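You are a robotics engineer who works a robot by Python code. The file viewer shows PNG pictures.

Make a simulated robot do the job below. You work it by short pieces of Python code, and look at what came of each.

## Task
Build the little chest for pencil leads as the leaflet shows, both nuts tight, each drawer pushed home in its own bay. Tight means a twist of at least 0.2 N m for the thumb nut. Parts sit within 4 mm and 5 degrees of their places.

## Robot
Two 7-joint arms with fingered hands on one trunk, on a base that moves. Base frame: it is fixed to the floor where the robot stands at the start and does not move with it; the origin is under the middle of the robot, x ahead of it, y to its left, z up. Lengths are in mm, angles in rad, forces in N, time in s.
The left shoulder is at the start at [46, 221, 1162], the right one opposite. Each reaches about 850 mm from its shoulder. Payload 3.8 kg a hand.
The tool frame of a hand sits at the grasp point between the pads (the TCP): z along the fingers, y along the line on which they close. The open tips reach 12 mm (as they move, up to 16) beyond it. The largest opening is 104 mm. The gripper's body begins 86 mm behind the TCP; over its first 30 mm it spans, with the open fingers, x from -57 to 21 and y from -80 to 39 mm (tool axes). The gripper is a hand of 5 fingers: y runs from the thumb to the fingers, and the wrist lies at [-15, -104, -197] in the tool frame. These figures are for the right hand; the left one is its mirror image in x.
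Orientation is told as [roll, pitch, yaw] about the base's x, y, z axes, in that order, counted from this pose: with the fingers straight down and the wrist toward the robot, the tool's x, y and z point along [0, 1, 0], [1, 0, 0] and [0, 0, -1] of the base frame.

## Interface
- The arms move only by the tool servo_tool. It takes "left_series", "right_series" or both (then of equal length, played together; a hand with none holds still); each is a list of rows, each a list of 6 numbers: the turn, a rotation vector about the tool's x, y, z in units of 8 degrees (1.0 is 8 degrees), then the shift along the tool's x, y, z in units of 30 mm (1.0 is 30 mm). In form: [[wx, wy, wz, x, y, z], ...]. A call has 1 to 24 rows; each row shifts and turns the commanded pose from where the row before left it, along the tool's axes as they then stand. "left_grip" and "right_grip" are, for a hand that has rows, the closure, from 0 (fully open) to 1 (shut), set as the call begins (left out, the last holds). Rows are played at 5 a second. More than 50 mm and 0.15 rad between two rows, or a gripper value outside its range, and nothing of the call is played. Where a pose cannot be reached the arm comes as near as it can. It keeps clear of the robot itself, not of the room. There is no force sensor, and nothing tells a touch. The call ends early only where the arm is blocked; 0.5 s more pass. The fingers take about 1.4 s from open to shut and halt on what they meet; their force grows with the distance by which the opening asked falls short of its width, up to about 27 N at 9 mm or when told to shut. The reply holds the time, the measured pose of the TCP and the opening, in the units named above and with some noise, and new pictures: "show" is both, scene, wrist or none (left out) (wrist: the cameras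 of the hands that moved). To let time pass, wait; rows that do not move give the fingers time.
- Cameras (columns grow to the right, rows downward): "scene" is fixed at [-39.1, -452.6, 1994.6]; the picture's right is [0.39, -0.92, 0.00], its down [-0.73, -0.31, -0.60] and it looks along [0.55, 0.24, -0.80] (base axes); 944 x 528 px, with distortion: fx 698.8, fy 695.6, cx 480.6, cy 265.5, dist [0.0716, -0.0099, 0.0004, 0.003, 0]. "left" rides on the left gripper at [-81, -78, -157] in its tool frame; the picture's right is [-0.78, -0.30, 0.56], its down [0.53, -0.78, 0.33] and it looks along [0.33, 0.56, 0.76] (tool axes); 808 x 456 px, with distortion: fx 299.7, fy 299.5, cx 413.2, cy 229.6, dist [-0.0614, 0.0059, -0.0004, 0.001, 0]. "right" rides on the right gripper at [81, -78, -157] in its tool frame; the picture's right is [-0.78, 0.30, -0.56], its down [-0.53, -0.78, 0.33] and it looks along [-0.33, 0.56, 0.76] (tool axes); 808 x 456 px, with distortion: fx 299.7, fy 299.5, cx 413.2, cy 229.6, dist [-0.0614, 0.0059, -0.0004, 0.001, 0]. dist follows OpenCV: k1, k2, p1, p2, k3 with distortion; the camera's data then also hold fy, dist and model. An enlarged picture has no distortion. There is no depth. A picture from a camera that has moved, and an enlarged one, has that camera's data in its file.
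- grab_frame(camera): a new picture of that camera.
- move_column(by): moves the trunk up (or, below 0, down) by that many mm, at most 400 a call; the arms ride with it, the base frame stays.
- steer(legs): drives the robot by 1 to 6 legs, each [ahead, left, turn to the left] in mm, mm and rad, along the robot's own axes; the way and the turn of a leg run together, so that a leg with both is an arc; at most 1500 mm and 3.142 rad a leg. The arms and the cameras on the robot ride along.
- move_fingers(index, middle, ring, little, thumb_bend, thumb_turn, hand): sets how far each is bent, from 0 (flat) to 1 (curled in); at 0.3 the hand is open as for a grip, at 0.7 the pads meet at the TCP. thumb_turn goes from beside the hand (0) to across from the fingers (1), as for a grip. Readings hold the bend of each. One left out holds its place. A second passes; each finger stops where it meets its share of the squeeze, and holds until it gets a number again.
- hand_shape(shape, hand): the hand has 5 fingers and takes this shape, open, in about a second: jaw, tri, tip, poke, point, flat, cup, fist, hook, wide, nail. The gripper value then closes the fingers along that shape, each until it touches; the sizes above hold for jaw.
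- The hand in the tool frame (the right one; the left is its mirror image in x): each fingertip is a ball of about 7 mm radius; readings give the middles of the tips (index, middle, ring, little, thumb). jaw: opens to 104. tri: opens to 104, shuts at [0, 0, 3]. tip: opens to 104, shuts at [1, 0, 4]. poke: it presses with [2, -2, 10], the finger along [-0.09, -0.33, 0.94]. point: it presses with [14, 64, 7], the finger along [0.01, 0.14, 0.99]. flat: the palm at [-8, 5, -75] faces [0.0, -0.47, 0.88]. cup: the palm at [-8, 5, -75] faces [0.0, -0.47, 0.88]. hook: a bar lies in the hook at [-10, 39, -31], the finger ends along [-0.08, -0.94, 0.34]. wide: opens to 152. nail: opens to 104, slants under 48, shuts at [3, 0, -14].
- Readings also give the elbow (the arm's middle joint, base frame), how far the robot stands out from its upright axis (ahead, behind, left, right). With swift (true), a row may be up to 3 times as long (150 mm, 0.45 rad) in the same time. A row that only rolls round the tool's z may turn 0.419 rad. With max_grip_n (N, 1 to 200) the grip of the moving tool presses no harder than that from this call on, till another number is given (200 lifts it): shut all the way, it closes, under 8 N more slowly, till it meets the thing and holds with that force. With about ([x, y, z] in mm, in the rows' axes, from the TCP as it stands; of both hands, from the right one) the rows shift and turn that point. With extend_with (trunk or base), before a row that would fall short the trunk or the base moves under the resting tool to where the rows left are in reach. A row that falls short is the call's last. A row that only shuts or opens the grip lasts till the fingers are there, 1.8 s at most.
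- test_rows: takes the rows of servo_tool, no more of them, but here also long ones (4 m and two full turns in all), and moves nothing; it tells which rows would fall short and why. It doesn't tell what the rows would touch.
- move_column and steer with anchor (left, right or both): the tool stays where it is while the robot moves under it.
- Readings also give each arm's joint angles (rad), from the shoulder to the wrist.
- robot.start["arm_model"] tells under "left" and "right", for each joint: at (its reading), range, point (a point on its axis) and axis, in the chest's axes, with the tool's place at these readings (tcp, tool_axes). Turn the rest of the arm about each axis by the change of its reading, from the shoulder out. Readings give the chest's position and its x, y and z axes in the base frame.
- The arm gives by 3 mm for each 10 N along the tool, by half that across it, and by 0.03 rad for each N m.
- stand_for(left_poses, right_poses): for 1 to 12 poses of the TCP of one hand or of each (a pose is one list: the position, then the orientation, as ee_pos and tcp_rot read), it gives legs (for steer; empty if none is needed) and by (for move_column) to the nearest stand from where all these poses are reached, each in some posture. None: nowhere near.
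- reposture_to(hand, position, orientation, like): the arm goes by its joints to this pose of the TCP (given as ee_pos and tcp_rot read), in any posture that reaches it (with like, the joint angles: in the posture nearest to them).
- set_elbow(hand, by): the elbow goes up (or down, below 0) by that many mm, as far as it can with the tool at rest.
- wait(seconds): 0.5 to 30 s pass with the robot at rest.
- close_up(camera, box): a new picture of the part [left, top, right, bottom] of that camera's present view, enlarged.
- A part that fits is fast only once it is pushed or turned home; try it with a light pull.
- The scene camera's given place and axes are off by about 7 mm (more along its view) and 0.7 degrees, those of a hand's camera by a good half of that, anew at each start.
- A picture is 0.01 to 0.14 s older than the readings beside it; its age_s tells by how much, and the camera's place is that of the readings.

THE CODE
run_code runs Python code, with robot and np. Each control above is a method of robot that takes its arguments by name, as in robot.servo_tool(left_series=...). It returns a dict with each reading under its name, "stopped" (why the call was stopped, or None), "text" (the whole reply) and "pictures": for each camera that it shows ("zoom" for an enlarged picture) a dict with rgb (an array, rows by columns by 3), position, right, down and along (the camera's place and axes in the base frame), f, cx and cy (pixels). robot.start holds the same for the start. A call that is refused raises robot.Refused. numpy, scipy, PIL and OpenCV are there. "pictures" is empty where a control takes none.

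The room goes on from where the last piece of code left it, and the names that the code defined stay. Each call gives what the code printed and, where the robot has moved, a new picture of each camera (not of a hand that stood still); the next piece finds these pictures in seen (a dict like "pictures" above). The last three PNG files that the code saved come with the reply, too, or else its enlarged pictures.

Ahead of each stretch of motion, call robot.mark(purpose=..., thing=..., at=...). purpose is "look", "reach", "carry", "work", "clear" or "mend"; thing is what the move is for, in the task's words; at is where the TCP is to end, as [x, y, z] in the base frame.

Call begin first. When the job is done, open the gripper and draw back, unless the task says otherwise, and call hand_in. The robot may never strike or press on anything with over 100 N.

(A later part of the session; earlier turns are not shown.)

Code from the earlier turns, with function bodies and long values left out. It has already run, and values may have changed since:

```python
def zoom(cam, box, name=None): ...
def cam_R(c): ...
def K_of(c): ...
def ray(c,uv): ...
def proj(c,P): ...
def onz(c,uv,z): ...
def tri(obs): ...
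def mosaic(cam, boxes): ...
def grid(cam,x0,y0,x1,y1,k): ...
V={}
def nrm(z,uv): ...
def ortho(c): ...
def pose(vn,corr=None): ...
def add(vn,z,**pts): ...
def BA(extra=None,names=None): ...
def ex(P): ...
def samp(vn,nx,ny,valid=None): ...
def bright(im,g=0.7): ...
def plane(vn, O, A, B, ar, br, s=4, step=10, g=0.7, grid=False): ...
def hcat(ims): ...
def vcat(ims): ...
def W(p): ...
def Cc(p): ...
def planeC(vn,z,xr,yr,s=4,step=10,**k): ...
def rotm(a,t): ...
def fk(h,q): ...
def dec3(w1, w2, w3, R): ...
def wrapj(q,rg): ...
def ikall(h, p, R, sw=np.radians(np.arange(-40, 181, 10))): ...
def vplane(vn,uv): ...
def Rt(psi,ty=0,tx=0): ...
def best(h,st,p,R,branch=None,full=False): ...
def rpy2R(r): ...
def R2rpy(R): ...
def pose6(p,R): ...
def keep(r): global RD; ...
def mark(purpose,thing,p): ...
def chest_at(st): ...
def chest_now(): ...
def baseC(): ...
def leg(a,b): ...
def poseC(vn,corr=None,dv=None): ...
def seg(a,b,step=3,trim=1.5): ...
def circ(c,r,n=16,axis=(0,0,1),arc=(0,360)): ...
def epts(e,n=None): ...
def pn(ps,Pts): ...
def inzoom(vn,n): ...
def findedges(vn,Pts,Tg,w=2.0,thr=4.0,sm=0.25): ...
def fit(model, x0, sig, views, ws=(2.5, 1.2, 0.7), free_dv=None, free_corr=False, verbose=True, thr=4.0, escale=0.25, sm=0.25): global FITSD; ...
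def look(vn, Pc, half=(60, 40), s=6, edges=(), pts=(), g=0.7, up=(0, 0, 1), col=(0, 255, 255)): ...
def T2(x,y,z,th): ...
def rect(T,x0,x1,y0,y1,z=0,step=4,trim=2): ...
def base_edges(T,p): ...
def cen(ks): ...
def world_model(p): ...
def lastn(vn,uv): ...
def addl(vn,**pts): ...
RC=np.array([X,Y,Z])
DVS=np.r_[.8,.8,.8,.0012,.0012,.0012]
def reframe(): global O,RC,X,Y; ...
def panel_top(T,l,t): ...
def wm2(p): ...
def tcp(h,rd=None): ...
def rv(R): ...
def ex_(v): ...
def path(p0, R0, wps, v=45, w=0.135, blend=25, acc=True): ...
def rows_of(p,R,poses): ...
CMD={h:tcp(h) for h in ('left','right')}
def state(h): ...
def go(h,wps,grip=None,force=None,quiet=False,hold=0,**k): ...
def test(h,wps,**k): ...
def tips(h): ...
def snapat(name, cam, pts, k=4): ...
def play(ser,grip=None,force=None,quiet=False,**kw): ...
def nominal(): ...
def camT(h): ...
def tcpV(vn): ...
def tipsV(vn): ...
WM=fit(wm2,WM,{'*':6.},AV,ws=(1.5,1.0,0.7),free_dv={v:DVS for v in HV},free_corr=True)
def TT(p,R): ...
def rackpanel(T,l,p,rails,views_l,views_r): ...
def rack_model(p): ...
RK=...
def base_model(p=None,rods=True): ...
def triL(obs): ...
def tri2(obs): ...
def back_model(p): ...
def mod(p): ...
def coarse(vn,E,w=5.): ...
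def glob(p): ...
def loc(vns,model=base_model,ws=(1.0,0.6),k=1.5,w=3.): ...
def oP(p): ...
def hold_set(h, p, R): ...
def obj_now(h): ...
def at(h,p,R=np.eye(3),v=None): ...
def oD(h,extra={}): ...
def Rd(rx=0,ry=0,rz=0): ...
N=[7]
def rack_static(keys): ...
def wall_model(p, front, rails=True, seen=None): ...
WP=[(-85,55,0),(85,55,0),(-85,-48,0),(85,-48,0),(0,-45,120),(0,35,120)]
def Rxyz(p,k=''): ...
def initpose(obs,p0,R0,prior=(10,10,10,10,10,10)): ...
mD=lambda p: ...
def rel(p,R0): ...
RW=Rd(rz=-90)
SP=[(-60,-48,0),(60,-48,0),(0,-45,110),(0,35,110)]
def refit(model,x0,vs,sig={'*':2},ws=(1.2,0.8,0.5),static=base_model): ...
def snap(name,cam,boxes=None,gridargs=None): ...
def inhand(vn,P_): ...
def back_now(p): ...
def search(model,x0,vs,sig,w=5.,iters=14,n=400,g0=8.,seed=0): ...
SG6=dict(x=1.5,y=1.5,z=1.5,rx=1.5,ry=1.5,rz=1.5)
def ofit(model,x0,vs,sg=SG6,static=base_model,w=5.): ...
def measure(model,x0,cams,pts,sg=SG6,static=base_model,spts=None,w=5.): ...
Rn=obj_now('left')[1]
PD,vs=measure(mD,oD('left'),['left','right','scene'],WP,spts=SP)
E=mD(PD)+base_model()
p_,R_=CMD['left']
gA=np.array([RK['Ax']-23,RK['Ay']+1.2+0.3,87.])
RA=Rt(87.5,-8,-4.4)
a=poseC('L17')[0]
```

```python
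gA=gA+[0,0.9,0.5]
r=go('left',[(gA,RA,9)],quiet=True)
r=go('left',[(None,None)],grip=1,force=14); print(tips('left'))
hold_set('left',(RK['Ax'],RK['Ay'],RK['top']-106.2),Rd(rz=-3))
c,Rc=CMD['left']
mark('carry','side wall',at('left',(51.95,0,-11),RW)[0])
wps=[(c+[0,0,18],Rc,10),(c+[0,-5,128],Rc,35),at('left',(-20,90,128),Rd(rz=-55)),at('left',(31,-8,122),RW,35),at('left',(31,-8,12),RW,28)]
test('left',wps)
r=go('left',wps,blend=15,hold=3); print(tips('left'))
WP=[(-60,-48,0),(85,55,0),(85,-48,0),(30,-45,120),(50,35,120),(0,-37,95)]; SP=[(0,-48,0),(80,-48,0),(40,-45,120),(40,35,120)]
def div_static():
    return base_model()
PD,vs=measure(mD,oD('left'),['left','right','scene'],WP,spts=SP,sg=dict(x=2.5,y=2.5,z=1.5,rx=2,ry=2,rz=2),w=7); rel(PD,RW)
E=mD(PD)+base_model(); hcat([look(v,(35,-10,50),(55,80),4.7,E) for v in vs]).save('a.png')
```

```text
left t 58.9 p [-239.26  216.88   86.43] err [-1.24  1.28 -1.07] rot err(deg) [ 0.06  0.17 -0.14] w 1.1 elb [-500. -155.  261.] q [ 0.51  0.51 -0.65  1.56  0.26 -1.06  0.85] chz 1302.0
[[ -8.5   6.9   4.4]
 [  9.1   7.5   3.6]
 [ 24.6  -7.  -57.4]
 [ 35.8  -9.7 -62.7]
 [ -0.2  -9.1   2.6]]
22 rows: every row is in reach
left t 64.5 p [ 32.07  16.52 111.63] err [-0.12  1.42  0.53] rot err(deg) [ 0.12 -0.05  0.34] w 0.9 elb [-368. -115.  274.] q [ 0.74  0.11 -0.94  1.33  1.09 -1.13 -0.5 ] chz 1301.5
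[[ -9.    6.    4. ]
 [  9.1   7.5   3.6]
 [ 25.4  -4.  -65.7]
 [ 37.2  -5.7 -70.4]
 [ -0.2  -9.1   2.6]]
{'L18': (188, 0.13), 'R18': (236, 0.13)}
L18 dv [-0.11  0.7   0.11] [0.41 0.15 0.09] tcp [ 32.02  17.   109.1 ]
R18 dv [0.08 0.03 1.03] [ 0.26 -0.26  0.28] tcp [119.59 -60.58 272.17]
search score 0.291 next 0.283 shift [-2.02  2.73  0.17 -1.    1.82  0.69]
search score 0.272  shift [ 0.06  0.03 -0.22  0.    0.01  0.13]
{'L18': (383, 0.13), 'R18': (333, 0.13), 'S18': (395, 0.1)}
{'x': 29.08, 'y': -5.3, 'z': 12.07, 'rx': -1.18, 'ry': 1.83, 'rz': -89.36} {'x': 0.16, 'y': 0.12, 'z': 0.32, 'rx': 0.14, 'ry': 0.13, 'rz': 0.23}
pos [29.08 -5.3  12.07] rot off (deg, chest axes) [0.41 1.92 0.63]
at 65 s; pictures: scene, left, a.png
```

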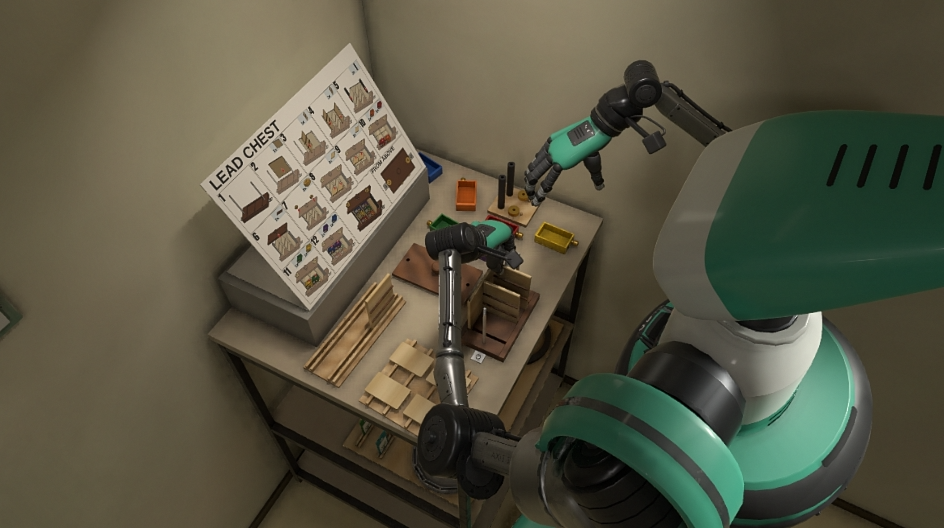

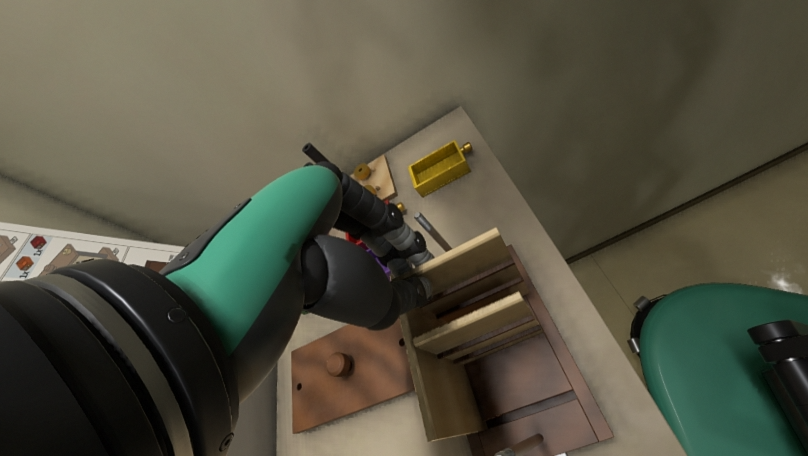

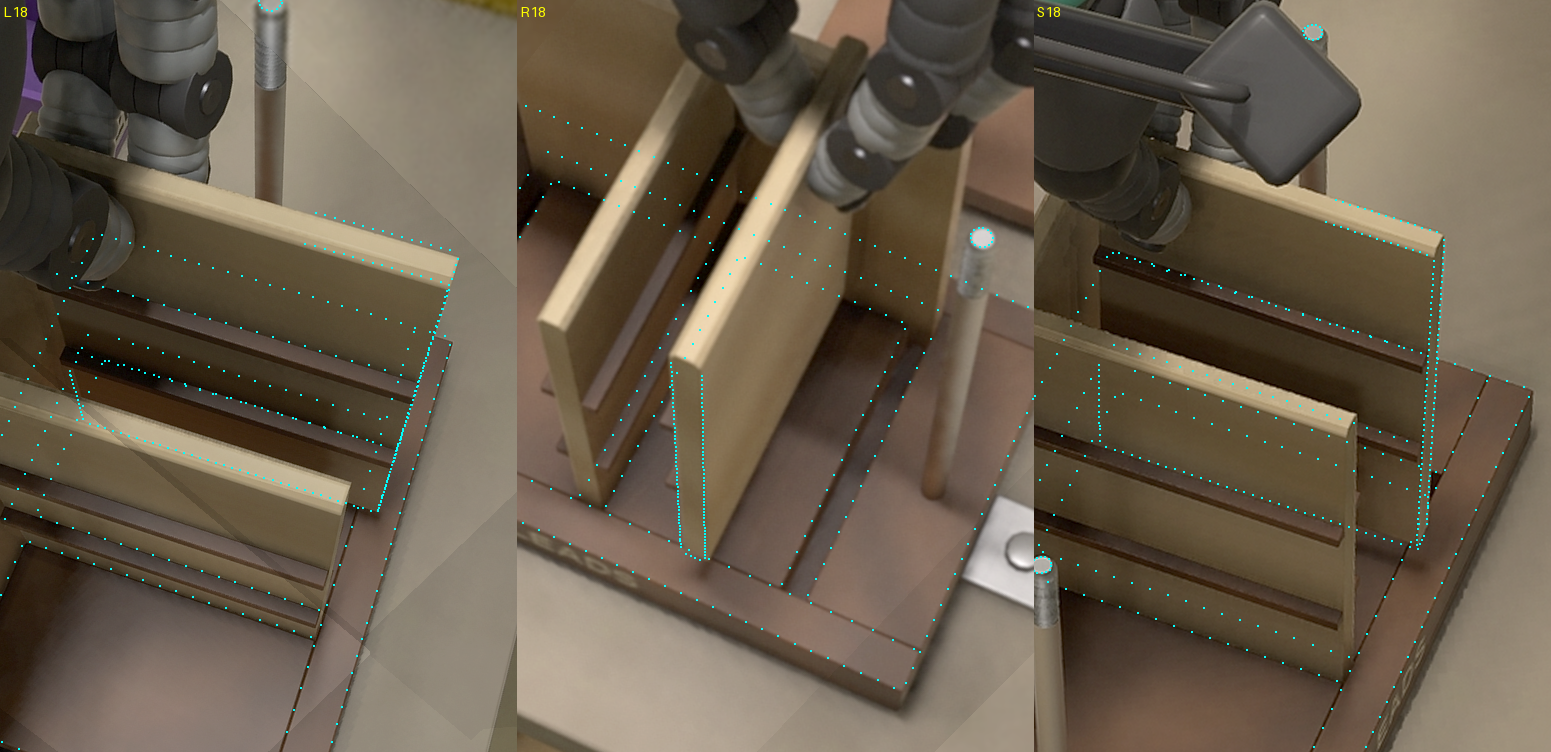

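```python
def mS(p):
    T=TT((p['x'],p['y'],p['z']),Rxyz(p)); l=36.95;t=3.0;H=106.2;c=1.3
    Rv=[v for v in V if v[0]=='R']; LS=[v for v in V if v[0] in 'LS']; RS=[v for v in V if v[0] in 'RS']
    return [(seg(T(-5,-t,H-c),T(l,-t,H-c),1.5),LS),(seg(T(-5,t-.6,H-.3),T(l,t-.6,H-.3),1.5),LS),(seg(T(l,-t,c),T(l,-t,H-c),2),None),(seg(T(l,t,c),T(l,t,H-c),2),RS),
      (seg(T(l,-t+1,0),T(l,t-1,0),1,.2),Rv),(seg(T(-l,t,c),T(l,t,c),2),Rv),(seg(T(-5,t,H-c),T(l,t,H-c),1.5),Rv),(seg(T(-5,-t+.6,H-.3),T(l,-t+.6,H-.3),1.5),Rv),(seg(T(-l+2,-t,H-34.7),T(l-2,-t,H-34.7),3),LS)]
PD=ofit(mS,PD,vs[1:]); rel(PD,RW)
hold_set('left',*oP(PD))
r=go('left',[at('left',(33,-0.5,10),Rd(rx=1)@RW,8),at('left',(51.95,-0.2,7),Rd(rx=1)@RW,10),at('left',(51.95,-0.1,3.2),Rd(rx=1)@RW,4)],blend=3,hold=3)
PD,vs=measure(mS,oD('left'),['right','scene'],WP,spts=SP); rel(PD,RW)
E=mS(PD)+base_model(); hcat([look(v,(52,-10,50),(55,80),4.7,E) for v in vs]).save('a.png')
```

```text
search score 0.410  shift [ 1.1   0.18  0.67  0.67 -0.4  -0.5 ]
search score 0.370  shift [-0.04 -0.07  0.   -0.13 -0.05 -0.03]
{'R18': (423, 0.13), 'S18': (373, 0.1)}
{'x': 30.27, 'y': -5.24, 'z': 12.82, 'rx': -0.59, 'ry': 1.26, 'rz': -90.0} {'x': 0.14, 'y': 0.16, 'z': 0.26, 'rx': 0.15, 'ry': 0.14, 'rz': 0.2}
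pos [30.27 -5.24 12.82] rot off (deg, chest axes) [ 0.43  1.18 -0.  ]
left t 66.0 p [ 52.37  21.36 103.63] err [0.51 2.11 1.93] rot err(deg) [ 0.2  -0.12  0.29] w 0.9 elb [-352. -117.  276.] q [ 0.75  0.05 -0.95  1.24  1.08 -1.07 -0.55] chz 1301.5
{'R19': (248, 0.11)}
R19 dv [0.02 0.04 0.75] [0.57 0.03 0.75] tcp [119.53 -60.52 271.92]
search score 0.399  shift [-0.03 -0.25  0.42  0.15  0.04  0.09]
search score 0.355  shift [0.03 0.04 0.09 0.09 0.   0.09]
{'R19': (429, 0.11), 'S19': (346, 0.06)}
{'x': 51.93, 'y': -0.33, 'z': 3.66, 'rx': 0.99, 'ry': 0.81, 'rz': -89.91} {'x': 0.15, 'y': 0.16, 'z': 0.27, 'rx': 0.15, 'ry': 0.14, 'rz': 0.19}
pos [51.93 -0.33  3.66] rot off (deg, chest axes) [ 1.15 -0.11  0.09]
at 66 s; pictures: scene, left, a.png
```

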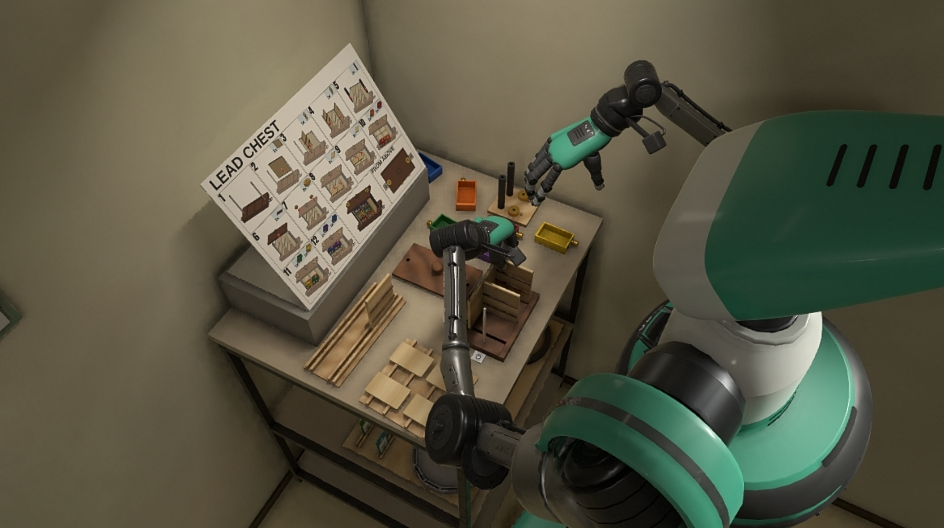

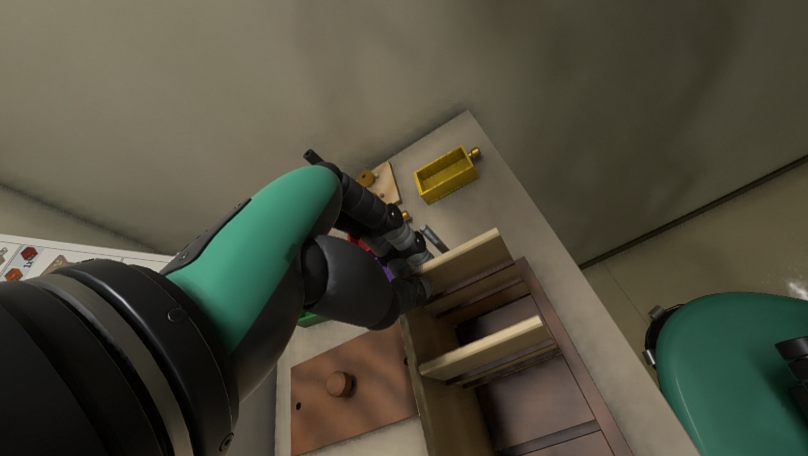

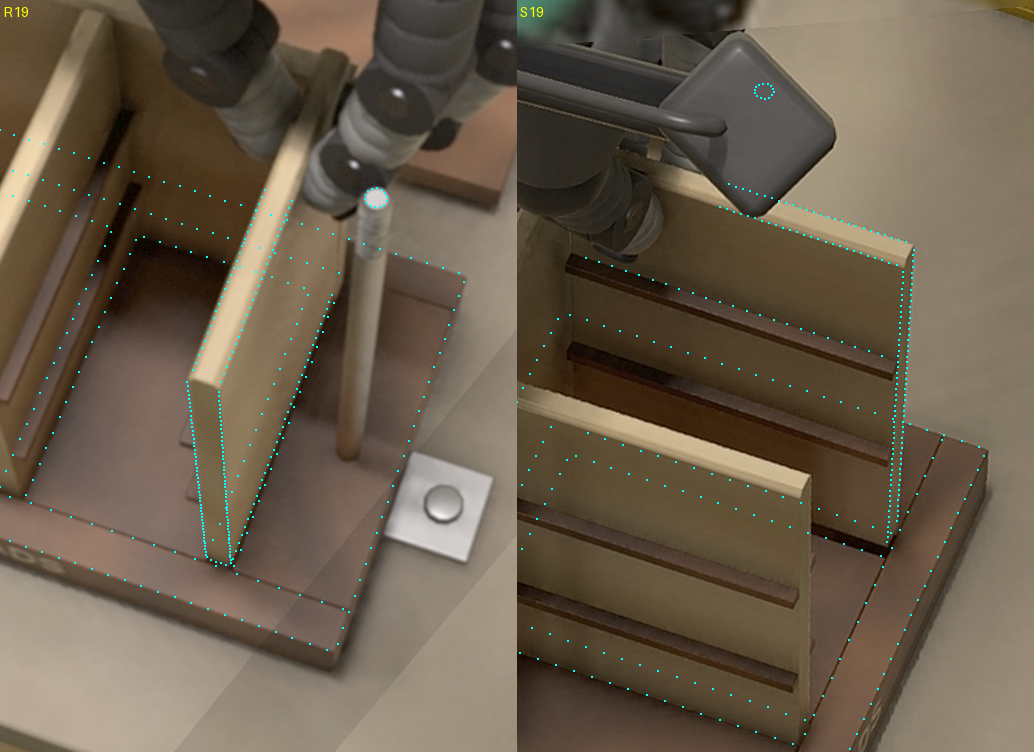

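```python
hold_set('left',*oP(PD)); Rn=obj_now('left')[1]
r=go('left',[at('left',(51.95,0.5,2),Rn,2),at('left',(51.95,0.5,-4.5),Rn,2.5)],blend=0,hold=1)
PD,vs=measure(mS,oD('left'),['right','scene'],WP,spts=SP,sg={**SG6,'z':2.5},w=6); rel(PD,RW)
if PD['z']<-2.5:
    hold_set('left',*oP(PD)); mark('work','side wall',at('left',(51.95,0.3,-11.5),RW)[0])
    r=go('left',[at('left',(51.95,0.3,-11.8),RW,3)],hold=2)
    PD,vs=measure(mS,oD('left'),['right','scene'],WP,spts=SP); rel(PD,RW)
E=mS(PD)+base_model(); hcat([look(v,(52,-10,50),(55,80),4.7,E) for v in vs]).save('a.png')
```

```text
left t 67.1 p [52.42 21.96 94.13] err [0.55 1.88 0.59] rot err(deg) [ 0.2  -0.12  0.29] w 0.9 elb [-353. -117.  278.] q [ 0.75  0.04 -0.95  1.22  1.08 -1.06 -0.57] chz 1301.5
{'R20': (239, 0.13)}
R20 dv [ 0.13 -0.04  0.78] [ 0.5  -0.08  0.6 ] tcp [119.47 -60.52 271.94]
search score 0.370  shift [ 0.13 -0.08  0.63 -0.04 -0.09  0.1 ]
search score 0.327  shift [-0.13  0.13  0.1   0.11  0.13  0.09]
{'R20': (423, 0.14), 'S20': (342, 0.09)}
{'x': 52.06, 'y': 0.51, 'z': -3.51, 'rx': 1.11, 'ry': 0.72, 'rz': -89.77} {'x': 0.17, 'y': 0.16, 'z': 0.28, 'rx': 0.16, 'ry': 0.14, 'rz': 0.2}
pos [52.06  0.51 -3.51] rot off (deg, chest axes) [ 1.17 -0.25  0.23]
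left t 68.4 p [52.26 22.75 86.23] err [-0.    0.92  1.4 ] rot err(deg) [ 0.39 -0.16  0.08] w 0.9 elb [-344. -117.  279.] q [ 0.76  0.02 -0.94  1.16  1.11 -1.06 -0.61] chz 1301.6
{'R21': (242, 0.11)}
R21 dv [ 0.09 -0.03  0.76] [ 0.55 -0.06  0.68] tcp [119.35 -60.7  272.03]
search score 0.345  shift [-0.62 -0.19  0.45 -0.4   0.29  0.26]
search score 0.305  shift [-0.11  0.02  0.15  0.    0.01  0.09]
{'R21': (421, 0.13), 'S21': (364, 0.1)}
{'x': 51.33, 'y': 0.14, 'z': -11.26, 'rx': -0.32, 'ry': 0.26, 'rz': -89.72} {'x': 0.18, 'y': 0.18, 'z': 0.27, 'rx': 0.16, 'ry': 0.15, 'rz': 0.23}
pos [ 51.33   0.14 -11.26] rot off (deg, chest axes) [-0.04  0.37  0.28]
at 68 s; pictures: scene, left, a.png
```

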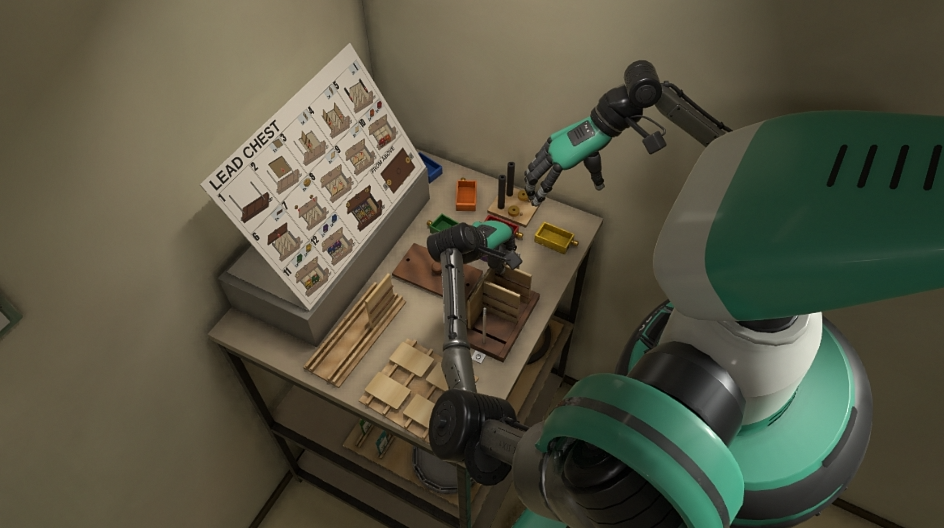

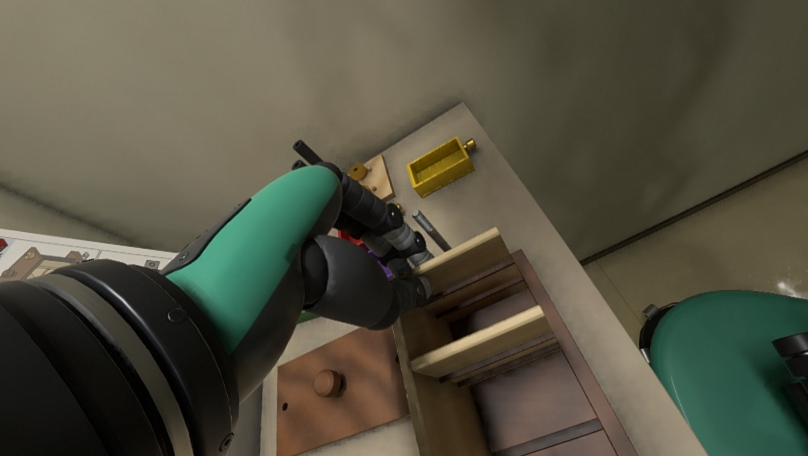

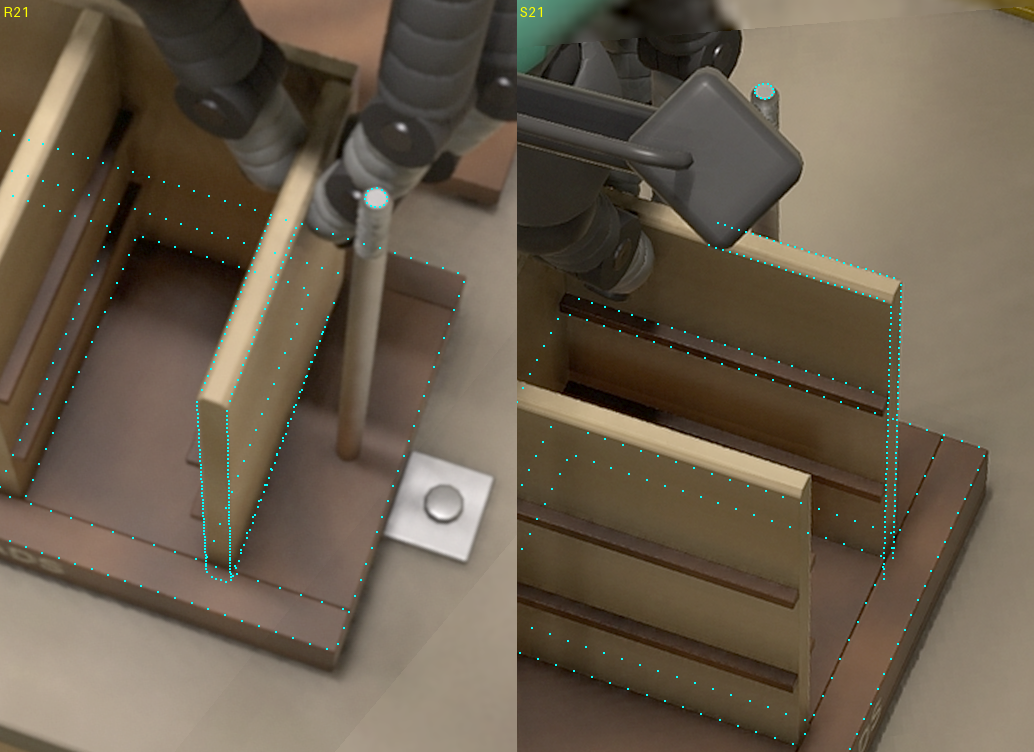

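```python
def both(wl,wr,grip=None,force=None,dl=0,dr=0,hold=0,kl={},kr={}):
    a=[CMD['left']]*dl+path(*CMD['left'],wl,**kl); b=[CMD['right']]*dr+path(*CMD['right'],wr,**kr)
    n=max(len(a),len(b))+hold; a+=[a[-1]]*(n-len(a)); b+=[b[-1]]*(n-len(b))
    return play({'left':a,'right':b},grip,force)
p_,R_=CMD['left']
CMD['right']=(tcpV('R21')[0],tcpV('R21')[1]); print(CMD['right'][0],tcp('right')[0],np.degrees(rv(CMD['right'][1]@tcp('right')[1].T)))
gC=np.array([RK['Cx']+23,RK['Cy']-1.2+1.2,87.]); RCp=Rt(87,8,-4.4)
wl=[(p_+[0,0,60],R_,25),((-120,0,165),Rt(0,15)),((-240,-20,85),Rt(0,50))]
wr=[((20,110,230),Rt(105,4,-2)),(gC+[0,0,55],RCp,35),(gC+[0,0,22],RCp,15)]
test('left',wl);test('right',wr)
mark('clear','side wall',(-240,-20,85))
r=go('left',[(None,None)],grip=0.84,quiet=True)
r=go('left',wl)
mark('reach','side wall',gC)
r=keep(robot.hand_shape(shape='tri',hand='right'))
r=go('right',wr,grip=0.83,hold=2); print(tips('right'))
snapat('R22','right',[(-145,210,95),(-60,200,95),(-82,210,130),(-130,200,20)]);N[0]=23
loc(['R22'],lambda:rack_static('C'))
a=poseC('R22')[0]
look('R22',(-100,205,90),(60,55),6,rack_static('C')+[circ(x,7,40,axis=x-a) for x in tipsV('R22')[[0,1,4]]]).save('a.png')
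```

```text
[119.33 -60.81 272.12] [120.17 -59.97 272.13] [0.05 0.03 0.  ]
12 rows: every row is in reach
13 rows: right hand would fall short: row 10, 11, 12, 13 (row 10: the arm would meet the other arm; short by 24.0 mm and 0.052 rad; the last pose is in reach with the trunk moved by -50.0 mm; with extend_with the robot looks for a place from which the rows are in reach)
left t 72.9 p [-241.24  -20.24   84.93] err [-1.24 -0.24 -0.07] rot err(deg) [ 0.08 -0.11  0.13] w 15.1 elb [-641. -271.  315.] q [-0.11  1.04 -0.83  2.29 -0.35 -0.55 -0.05] chz 1304.7
right t 77.0 p [-81.31 207.53 106.23] err [ 0.98  0.23 -2.77] rot err(deg) [-0.24 -0.04  0.14] w 18.1 elb [  84. -212.  271.] q [ 0.72  0.12 -0.76  1.25  0.27 -1.03  0.62] chz 1301.7
[[  8.5  16.1   3.7]
 [ -9.1  15.9   4.8]
 [-25.4  -7.1 -55.4]
 [-36.9  -7.5 -62.1]
 [ -0.1 -17.1   3.2]]
{'R22': (114, 0.13)}
R22 dv [ 1.08 -0.57 -0.34] [-0.19 -0.51 -0.1 ] tcp [-82.01 208.15 108.38]
at 77 s; pictures: scene, right, left, a.png
```

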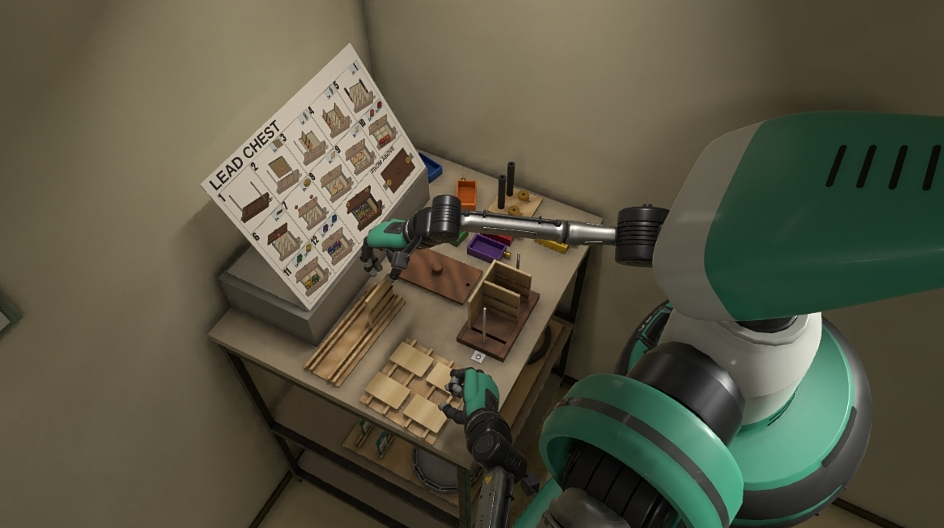

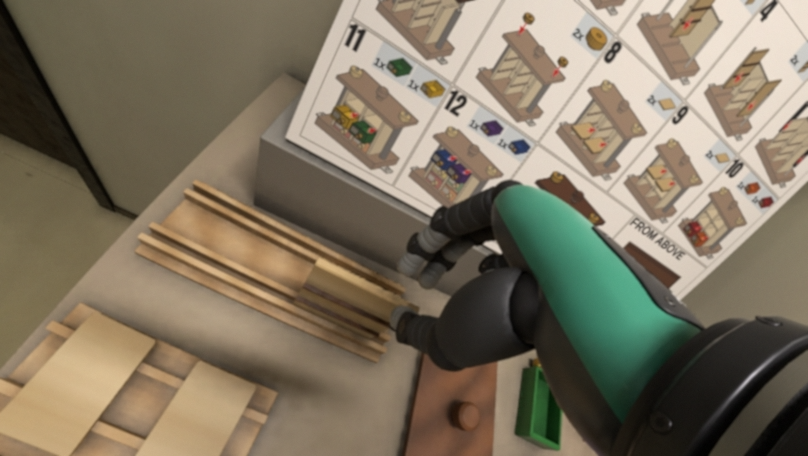

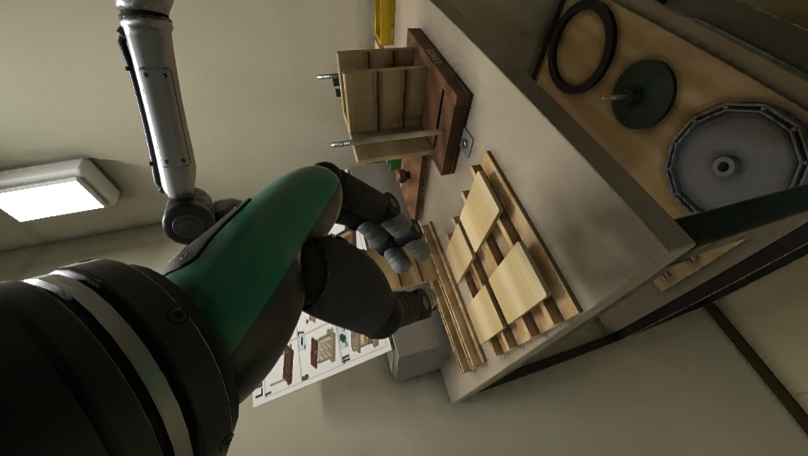

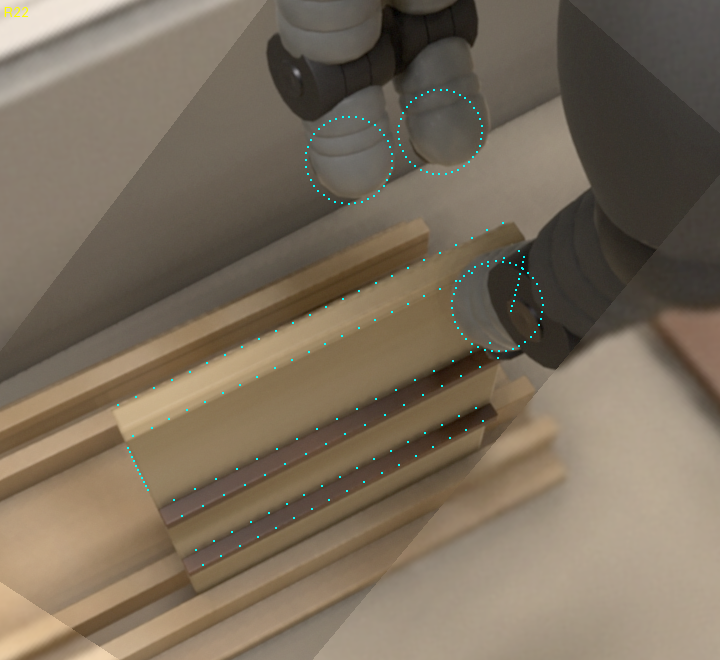

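```python
gC=gC+[0,-0.6,0.8]
r=go('right',[(gC,RCp,9)],quiet=True)
r=go('right',[(None,None)],grip=1,force=14); print(tips('right'))
hold_set('right',(RK['Cx'],RK['Cy'],RK['top']-106.2),Rd(rz=-3))
c,Rc=CMD['right']; RWL=Rd(rz=90)
mark('carry','side wall',at('right',(-51.95,0,-11),RWL)[0])
wps=[(c+[0,0,18],Rc,10),(c+[0,-5,135],Rc,35),at('right',(-35,90,132),Rd(rz=60)),at('right',(-31,-9,124),RWL,35),at('right',(-31,-9,13),RWL,28)]
t=test('right',wps)
if 'every row' in t['text']:
    r=go('right',wps,blend=15,hold=3); print(tips('right'))
```

```text
right t 79.6 p [-82.29 207.16  87.43] err [ 0.    0.46 -0.37] rot err(deg) [-0.24 -0.04  0.14] w 0.0 elb [  84. -214.  265.] q [ 0.7   0.11 -0.77  1.21  0.25 -0.98  0.62] chz 1301.7
[[  8.9   6.5   4.5]
 [ -8.6   7.5   3.1]
 [-24.7  -7.3 -59.5]
 [-36.2  -6.8 -66.7]
 [ -0.1  -9.4   2.7]]
23 rows: every row is in reach
right t 85.3 p [-31.16  15.96 111.83] err [ 0.44  1.96 -0.57] rot err(deg) [ 0.06  0.11 -0.15] w 0.0 elb [ 182. -258.  280.] q [ 0.66  0.48 -0.72  1.44  1.46 -1.53 -1.15] chz 1303.0
[[  8.9   6.5   4.5]
 [ -8.6   7.5   3.1]
 [-24.9  -4.2 -65.6]
 [-37.3  -5.3 -70.2]
 [ -0.1  -9.4   2.7]]
at 85 s; pictures: scene, right
```

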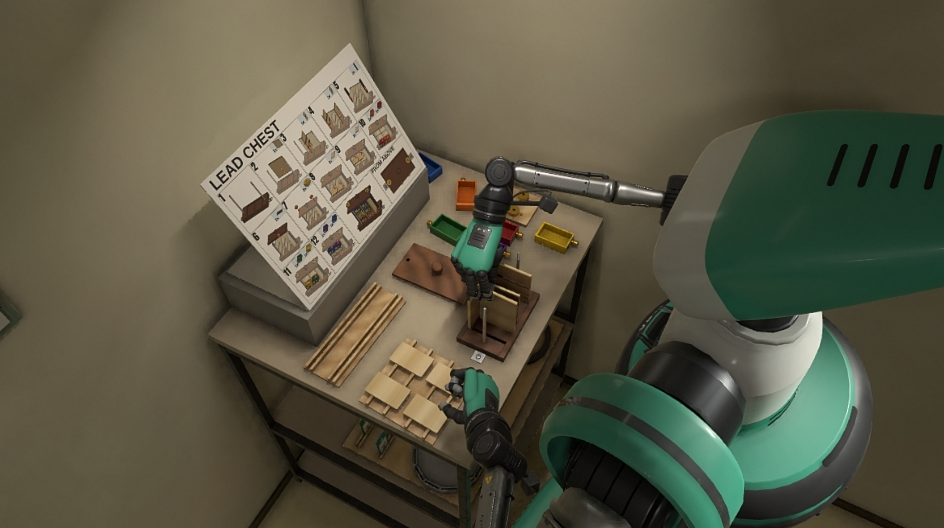

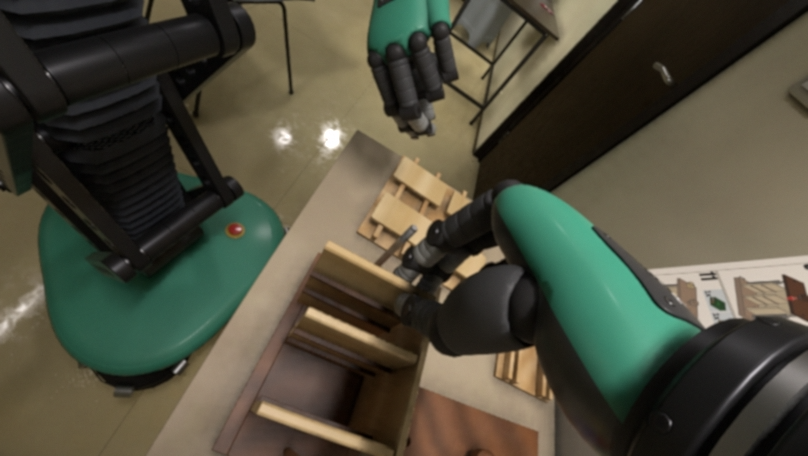

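```python
def sil(vn,c,r,z0,z1,axis=np.array([0,0,1.]),step=2.5):
    c=np.array(c,float); d=poseC(vn)[0]-c; u=np.cross(axis,d); u/=np.linalg.norm(u)
    return [(seg(c+s*r*u+axis*z0,c+s*r*u+axis*z1,step,0.5),[vn]) for s in (-1,1)]
def moveE(E,R,t,o):
    out=[]
    for e,vs in E:
        if e[0]=='s': out.append((('s',o+R@(e[1]-o)+t,o+R@(e[2]-o)+t,e[3],e[4]),vs))
        else: out.append((('c',o+R@(e[1]-o)+t,e[2],e[3],R@e[4],e[5]),vs))
    return out
def locS(vn,static,k=1.5):
    V[vn]['dv']=np.zeros(6); o=poseC(vn)[0]; E=[(e,vs) for e,vs in static() if vs is None or vn in vs]
    x=search(lambda p:moveE(E,Rxyz(p),np.array([p['x'],p['y'],p['z']]),o),dict(x=0,y=0,z=0,rx=0,ry=0,rz=0),[vn],dict(x=1.2,y=1.2,z=1.2,rx=.1,ry=.1,rz=.1),4.)
    V[vn]['dv']=np.r_[-np.array([x['x'],x['y'],x['z']])@RC,-np.radians([x['rx'],x['ry'],x['rz']])@RC]
    fit(lambda p:E,{'_':0},{},[vn],ws=(0.7,0.5),free_dv={vn:DVS*k})
    h=V[vn]['cam']; print(vn,'dv',V[vn]['dv'][:3],V[vn]['dv'][3:]*1000,'tcp',tcpV(vn)[0],'-cmd',tcpV(vn)[0]-V[vn]['cmd'][h][0],np.degrees(rv(tcpV(vn)[1]@V[vn]['cmd'][h][1].T)))
CUR=[]
def st_open():
    E=base_model()
    for vn in CUR:
        for sx in (-1,1): E+=sil(vn,(sx*WM['rx'],0,0),3.0,3,105)
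    for sx,y in ((-1,WM['yf']),(1,WM['yf']),(-1,WM['yb'])): E.append((seg((sx*WM['hw'],y,0),(sx*WM['hw'],y,-12),1.5),None))
    return E
def views(cams,pts,static,spts=None):
    n=N[0];N[0]+=1; vs=[]
    for c in cams:
        vn=c[0].upper()+str(n); snapat(vn,c,(spts or pts) if c=='scene' else pts,6 if c=='scene' else 4); vs.append(vn)
    CUR[:]=vs
    for v in vs:
        if v[0]!='S': locS(v,static)
    return vs
def measure(model,x0,cams,pts,sg=SG6,static=st_open,spts=None,w=5.):
    vs=views(cams,pts,static,spts); return ofit(model,x0,vs,sg,static,w),vs
def mSL(p):
    T=TT((p['x'],p['y'],p['z']),Rxyz(p)); l=36.95;t=3.0;H=106.2;c=1.3
    Rv=[v for v in CUR if v[0]=='R']; LS=[v for v in CUR if v[0] in 'LS']; Sv=[v for v in CUR if v[0]=='S']
    return [(seg(T(5,-t,H-c),T(-l,-t,H-c),1.5),Rv),(seg(T(5,t-.6,H-.3),T(-l,t-.6,H-.3),1.5),Rv),(seg(T(-l,-t,c),T(-l,-t,H-c),2),None),(seg(T(-l,t,c),T(-l,t,H-c),2),None),
      (seg(T(-l,t,c),T(l,t,c),2),LS),(seg(T(5,t,H-c),T(-l,t,H-c),1.5),Sv),(seg(T(5,-t+.6,H-.3),T(-l,-t+.6,H-.3),1.5),Sv),(seg(T(-l+2,-t,H-34.7),T(l-2,-t,H-34.7),3),Rv),(seg(T(5,t-1,H),T(-l,t-1,H),1.5),[v for v in CUR if v[0]=='L']),(seg(T(l,t,c),T(l,t,60),2),LS)]
WP=[(-85,-48,0),(-85,55,0),(85,-48,0),(-71,0,125),(71,0,125),(-40,-45,120),(-40,35,120)]; SP=[(-85,-48,0),(-85,50,0),(-40,-45,120),(-40,35,120)]
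PD,vs=measure(mSL,oD('right'),['left','right','scene'],WP,spts=SP,sg=dict(x=2.5,y=2.5,z=1.5,rx=2,ry=2,rz=2),w=7); rel(PD,RWL)
E=mSL(PD)+st_open(); hcat([look(v,(-40,-10,55),(55,80),4.7,E) for v in vs]).save('a.png')
```

```text
search score 0.161 next 0.114 shift [ 1.2  -2.59 -3.28  0.    0.09  0.07]
{'L23': (389, 0.11)}
L23 dv [-0.01  2.94  2.93] [ 0.61 -1.64 -0.38] tcp [-241.09  -16.81   85.98] -cmd [-1.09  3.19  0.98] [ 0.19 -0.22  0.18]
search score 0.181  shift [ 1.55  0.23 -1.34 -0.06 -0.06 -0.07]
{'R23': (291, 0.13)}
R23 dv [-1.71 -0.17  0.88] [1.11 1.1  0.52] tcp [-31.09  14.57 112.14] -cmd [ 0.52  0.57 -0.26] [0.08 0.22 0.02]
search score 0.396 next 0.297 shift [ 1.41  2.07 -0.61  0.22 -1.37 -1.  ]
search score 0.371  shift [ 0.13  0.01  0.02 -0.03 -0.06  0.02]
{'L23': (569, 0.07), 'R23': (459, 0.13), 'S23': (558, 0.09)}
{'x': -29.49, 'y': -6.85, 'z': 12.35, 'rx': 0.19, 'ry': -1.43, 'rz': 88.93} {'x': 0.16, 'y': 0.11, 'z': 0.12, 'rx': 0.1, 'ry': 0.12, 'rz': 0.18}
pos [-29.49  -6.85  12.35] rot off (deg, chest axes) [ 1.03 -0.79 -1.07]
at 85 s; pictures: a.png
```

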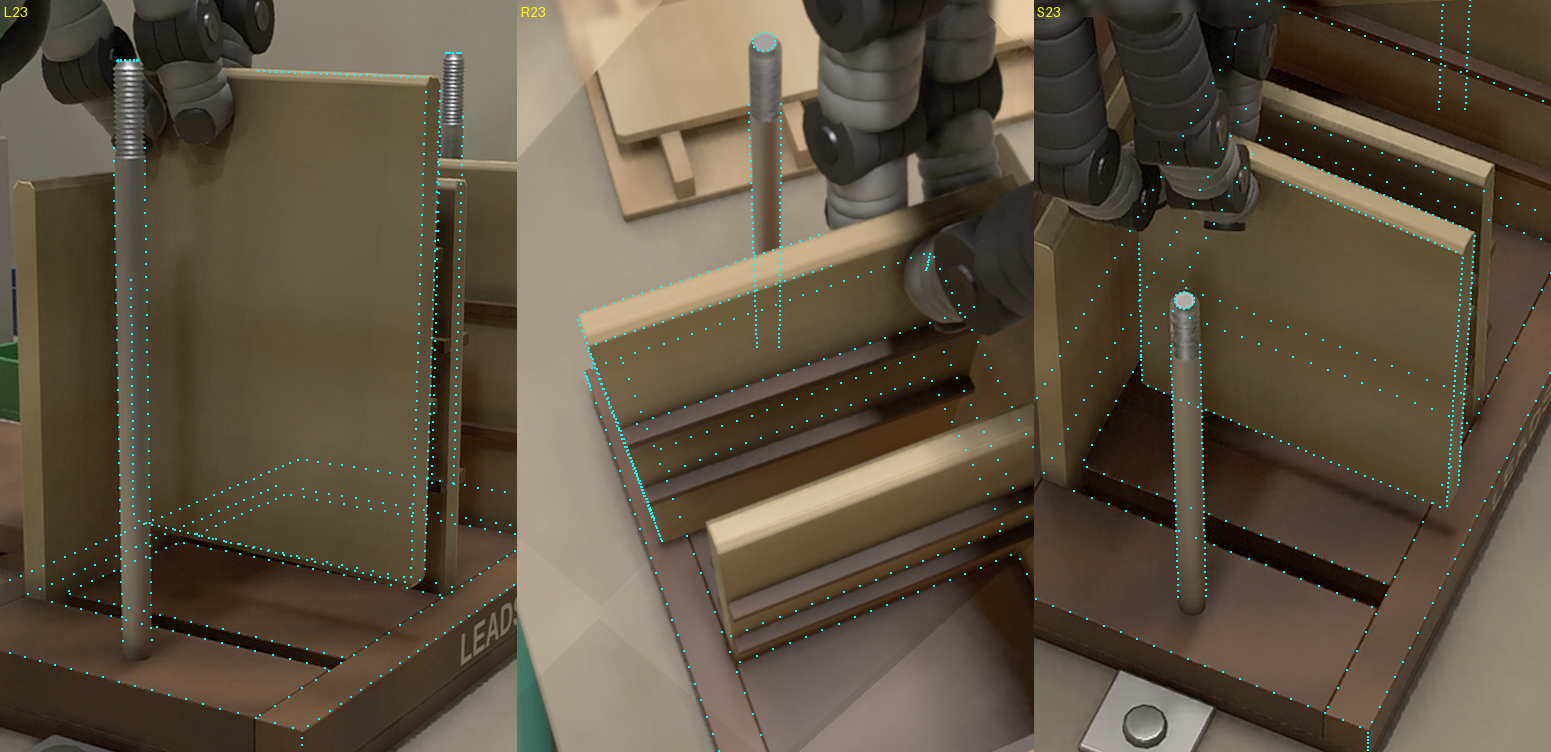

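```python
hold_set('right',*oP(PD)); RF=Rd(rx=1)@RWL
r=go('right',[at('right',(-33,-0.5,10),RF,8),at('right',(-51.95,-0.2,7),RF,10),at('right',(-51.95,0,3.2),RF,4)],blend=3,hold=3)
WP=[(-85,-48,0),(-85,55,0),(85,-48,0),(-71,0,125),(71,0,125),(-52,-45,110),(-52,35,110)]
PD,vs=measure(mSL,oD('right'),['left','scene'],WP,spts=SP); rel(PD,RWL)
E=mSL(PD)+st_open(); hcat([look(v,(-52,-10,55),(55,80),4.7,E) for v in vs]).save('a.png')
```

```text
right t 86.8 p [-52.74  22.86 102.53] err [ 0.34  1.98 -0.73] rot err(deg) [ 0.21  0.13 -0.04] w 0.0 elb [ 165. -251.  278.] q [ 0.68  0.42 -0.74  1.38  1.45 -1.51 -1.17] chz 1302.9
search score 0.138 next 0.085 shift [-0.14 -2.35 -2.98 -0.05  0.07 -0.11]
{'L24': (347, 0.06)}
L24 dv [0.4  2.68 2.76] [ 0.85 -1.65  1.13] tcp [-240.94  -16.9    85.86] -cmd [-0.94  3.1   0.86] [ 0.2  -0.23  0.27]
search score 0.448 next 0.366 shift [-0.67 -0.2   0.69  0.36  0.69  1.17]
search score 0.398  shift [-0.    0.03 -0.02  0.02  0.06 -0.03]
{'L24': (533, 0.06), 'S24': (553, 0.1)}
{'x': -52.64, 'y': -0.22, 'z': 3.82, 'rx': 1.14, 'ry': -0.01, 'rz': 91.12} {'x': 0.18, 'y': 0.14, 'z': 0.16, 'rx': 0.1, 'ry': 0.14, 'rz': 0.19}
pos [-52.64  -0.22   3.82] rot off (deg, chest axes) [0.73 0.72 1.12]
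at 87 s; pictures: scene, right, a.png
```

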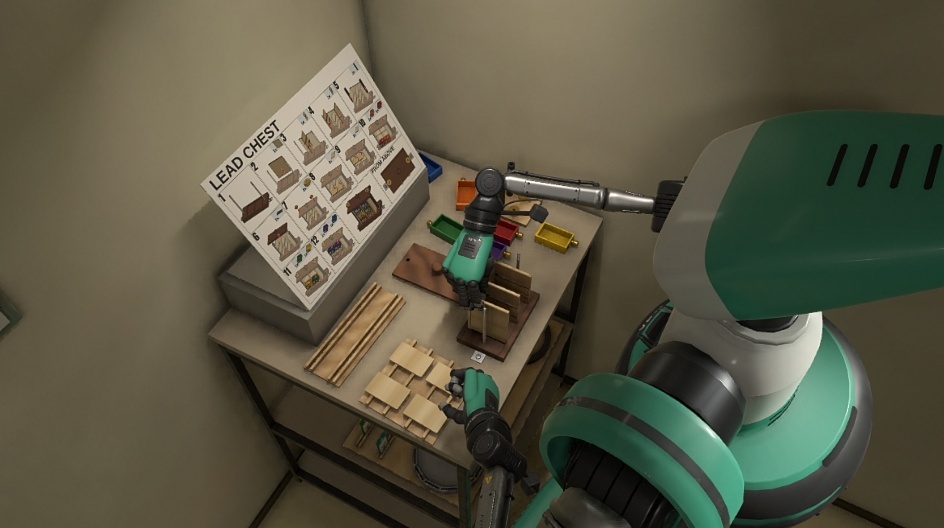

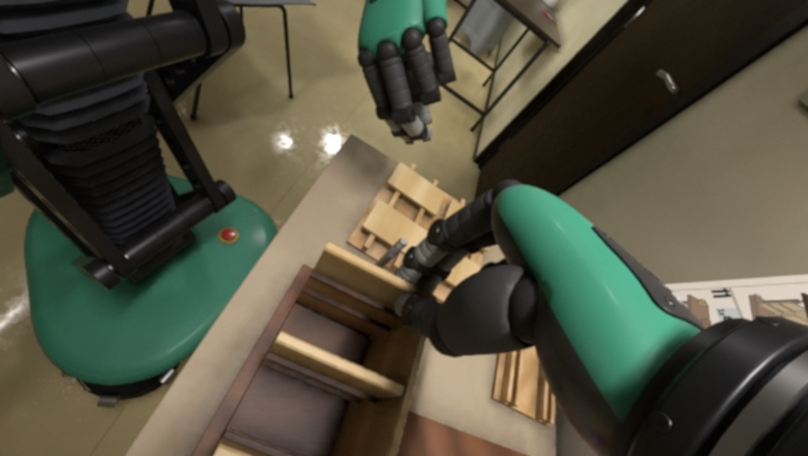

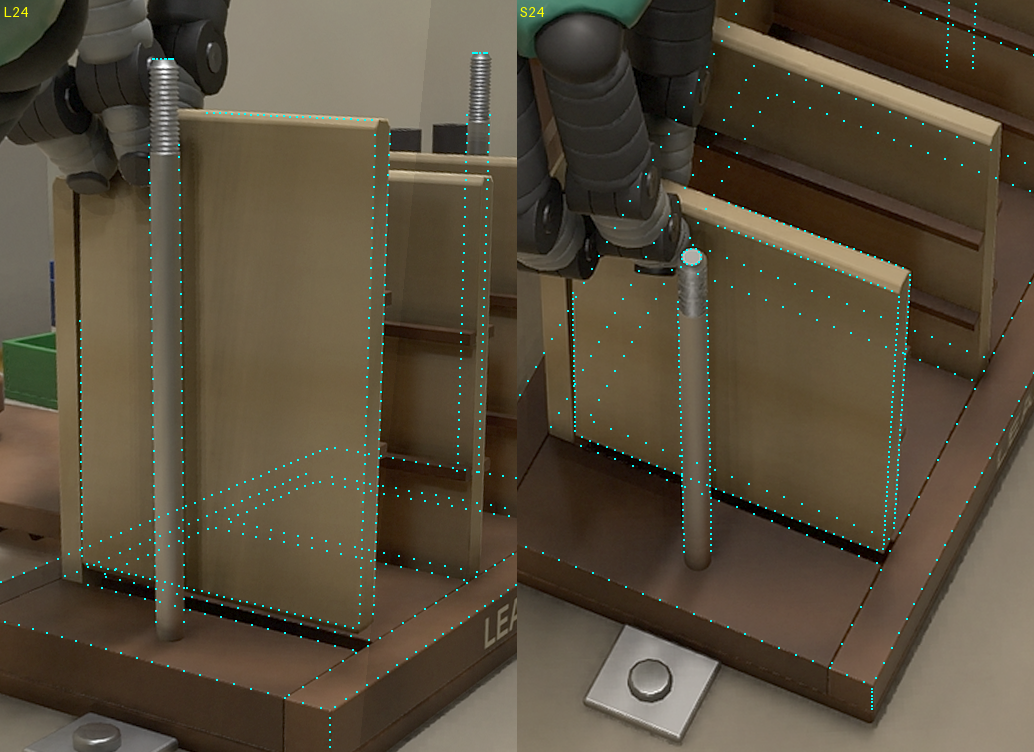

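```python
hold_set('right',*oP(PD)); Rn=Rd(rz=-0.9)@obj_now('right')[1]
r=go('right',[at('right',(-51.95,0.45,2.2),Rn,2),at('right',(-51.95,0.45,-4.5),Rn,2.5)],blend=0,hold=1)
PD,vs=measure(mSL,oD('right'),['left','scene'],WP,spts=SP,sg={**SG6,'z':2.5},w=6); rel(PD,RWL)
if PD['z']<-2.5:
    hold_set('right',*oP(PD)); mark('work','side wall',at('right',(-51.95,0.3,-11.5),RWL)[0])
    r=go('right',[at('right',(-51.95,0.3,-11.8),RWL,3)],hold=2)
    PD,vs=measure(mSL,oD('right'),['left','scene'],WP,spts=SP); rel(PD,RWL)
E=mSL(PD)+st_open(); hcat([look(v,(-52,-10,55),(55,80),4.7,E) for v in vs]).save('a.png')
```

```text
right t 87.9 p [-52.69  23.46  94.13] err [-0.62  1.91 -0.81] rot err(deg) [0.15 0.19 0.12] w 0.7 elb [ 168. -252.  278.] q [ 0.67  0.42 -0.75  1.37  1.44 -1.49 -1.18] chz 1302.9
search score 0.134 next 0.077 shift [-0.2  -2.25 -2.57 -0.08  0.11 -0.12]
{'L25': (345, 0.06)}
L25 dv [0.46 2.56 2.77] [ 0.74 -1.65  1.25] tcp [-241.    -16.92   85.84] -cmd [-1.    3.08  0.84] [ 0.19 -0.22  0.28]
search score 0.410 next 0.358 shift [ 0.58  0.74  1.23 -0.68 -0.85 -0.25]
search score 0.354  shift [ 0.04  0.16  0.03  0.04 -0.14  0.12]
{'L25': (530, 0.06), 'S25': (560, 0.1)}
{'x': -51.37, 'y': 1.24, 'z': -3.24, 'rx': 0.49, 'ry': -0.89, 'rz': 89.95} {'x': 0.18, 'y': 0.15, 'z': 0.17, 'rx': 0.11, 'ry': 0.14, 'rz': 0.18}
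pos [-51.37   1.24  -3.24] rot off (deg, chest axes) [ 0.88 -0.25 -0.05]
right t 89.0 p [-52.89  23.45  85.93] err [-0.66  1.33 -0.13] rot err(deg) [-0.05 -0.12 -0.05] w 1.1 elb [ 160. -247.  275.] q [ 0.67  0.4  -0.75  1.33  1.44 -1.5  -1.19] chz 1303.0
search score 0.131 next 0.073 shift [ 0.06 -2.19 -2.78 -0.06  0.11 -0.1 ]
{'L26': (347, 0.06)}
L26 dv [0.35 2.5  2.89] [ 0.89 -1.59  1.11] tcp [-241.06  -17.28   86.05] -cmd [-1.06  2.72  1.05] [ 0.22 -0.22  0.27]
search score 0.335 next 0.329 shift [ 0.02 -0.24  0.99  0.2   0.01  0.03]
search score 0.303  shift [-0.13 -0.02 -0.04  0.04  0.05 -0.04]
{'L26': (510, 0.06), 'S26': (544, 0.1)}
{'x': -52.06, 'y': 0.04, 'z': -10.77, 'rx': 0.25, 'ry': 0.05, 'rz': 89.95} {'x': 0.28, 'y': 0.19, 'z': 0.18, 'rx': 0.13, 'ry': 0.19, 'rz': 0.2}
pos [-52.06   0.04 -10.77] rot off (deg, chest axes) [ 0.13  0.19 -0.05]
at 89 s; pictures: scene, right, a.png
```

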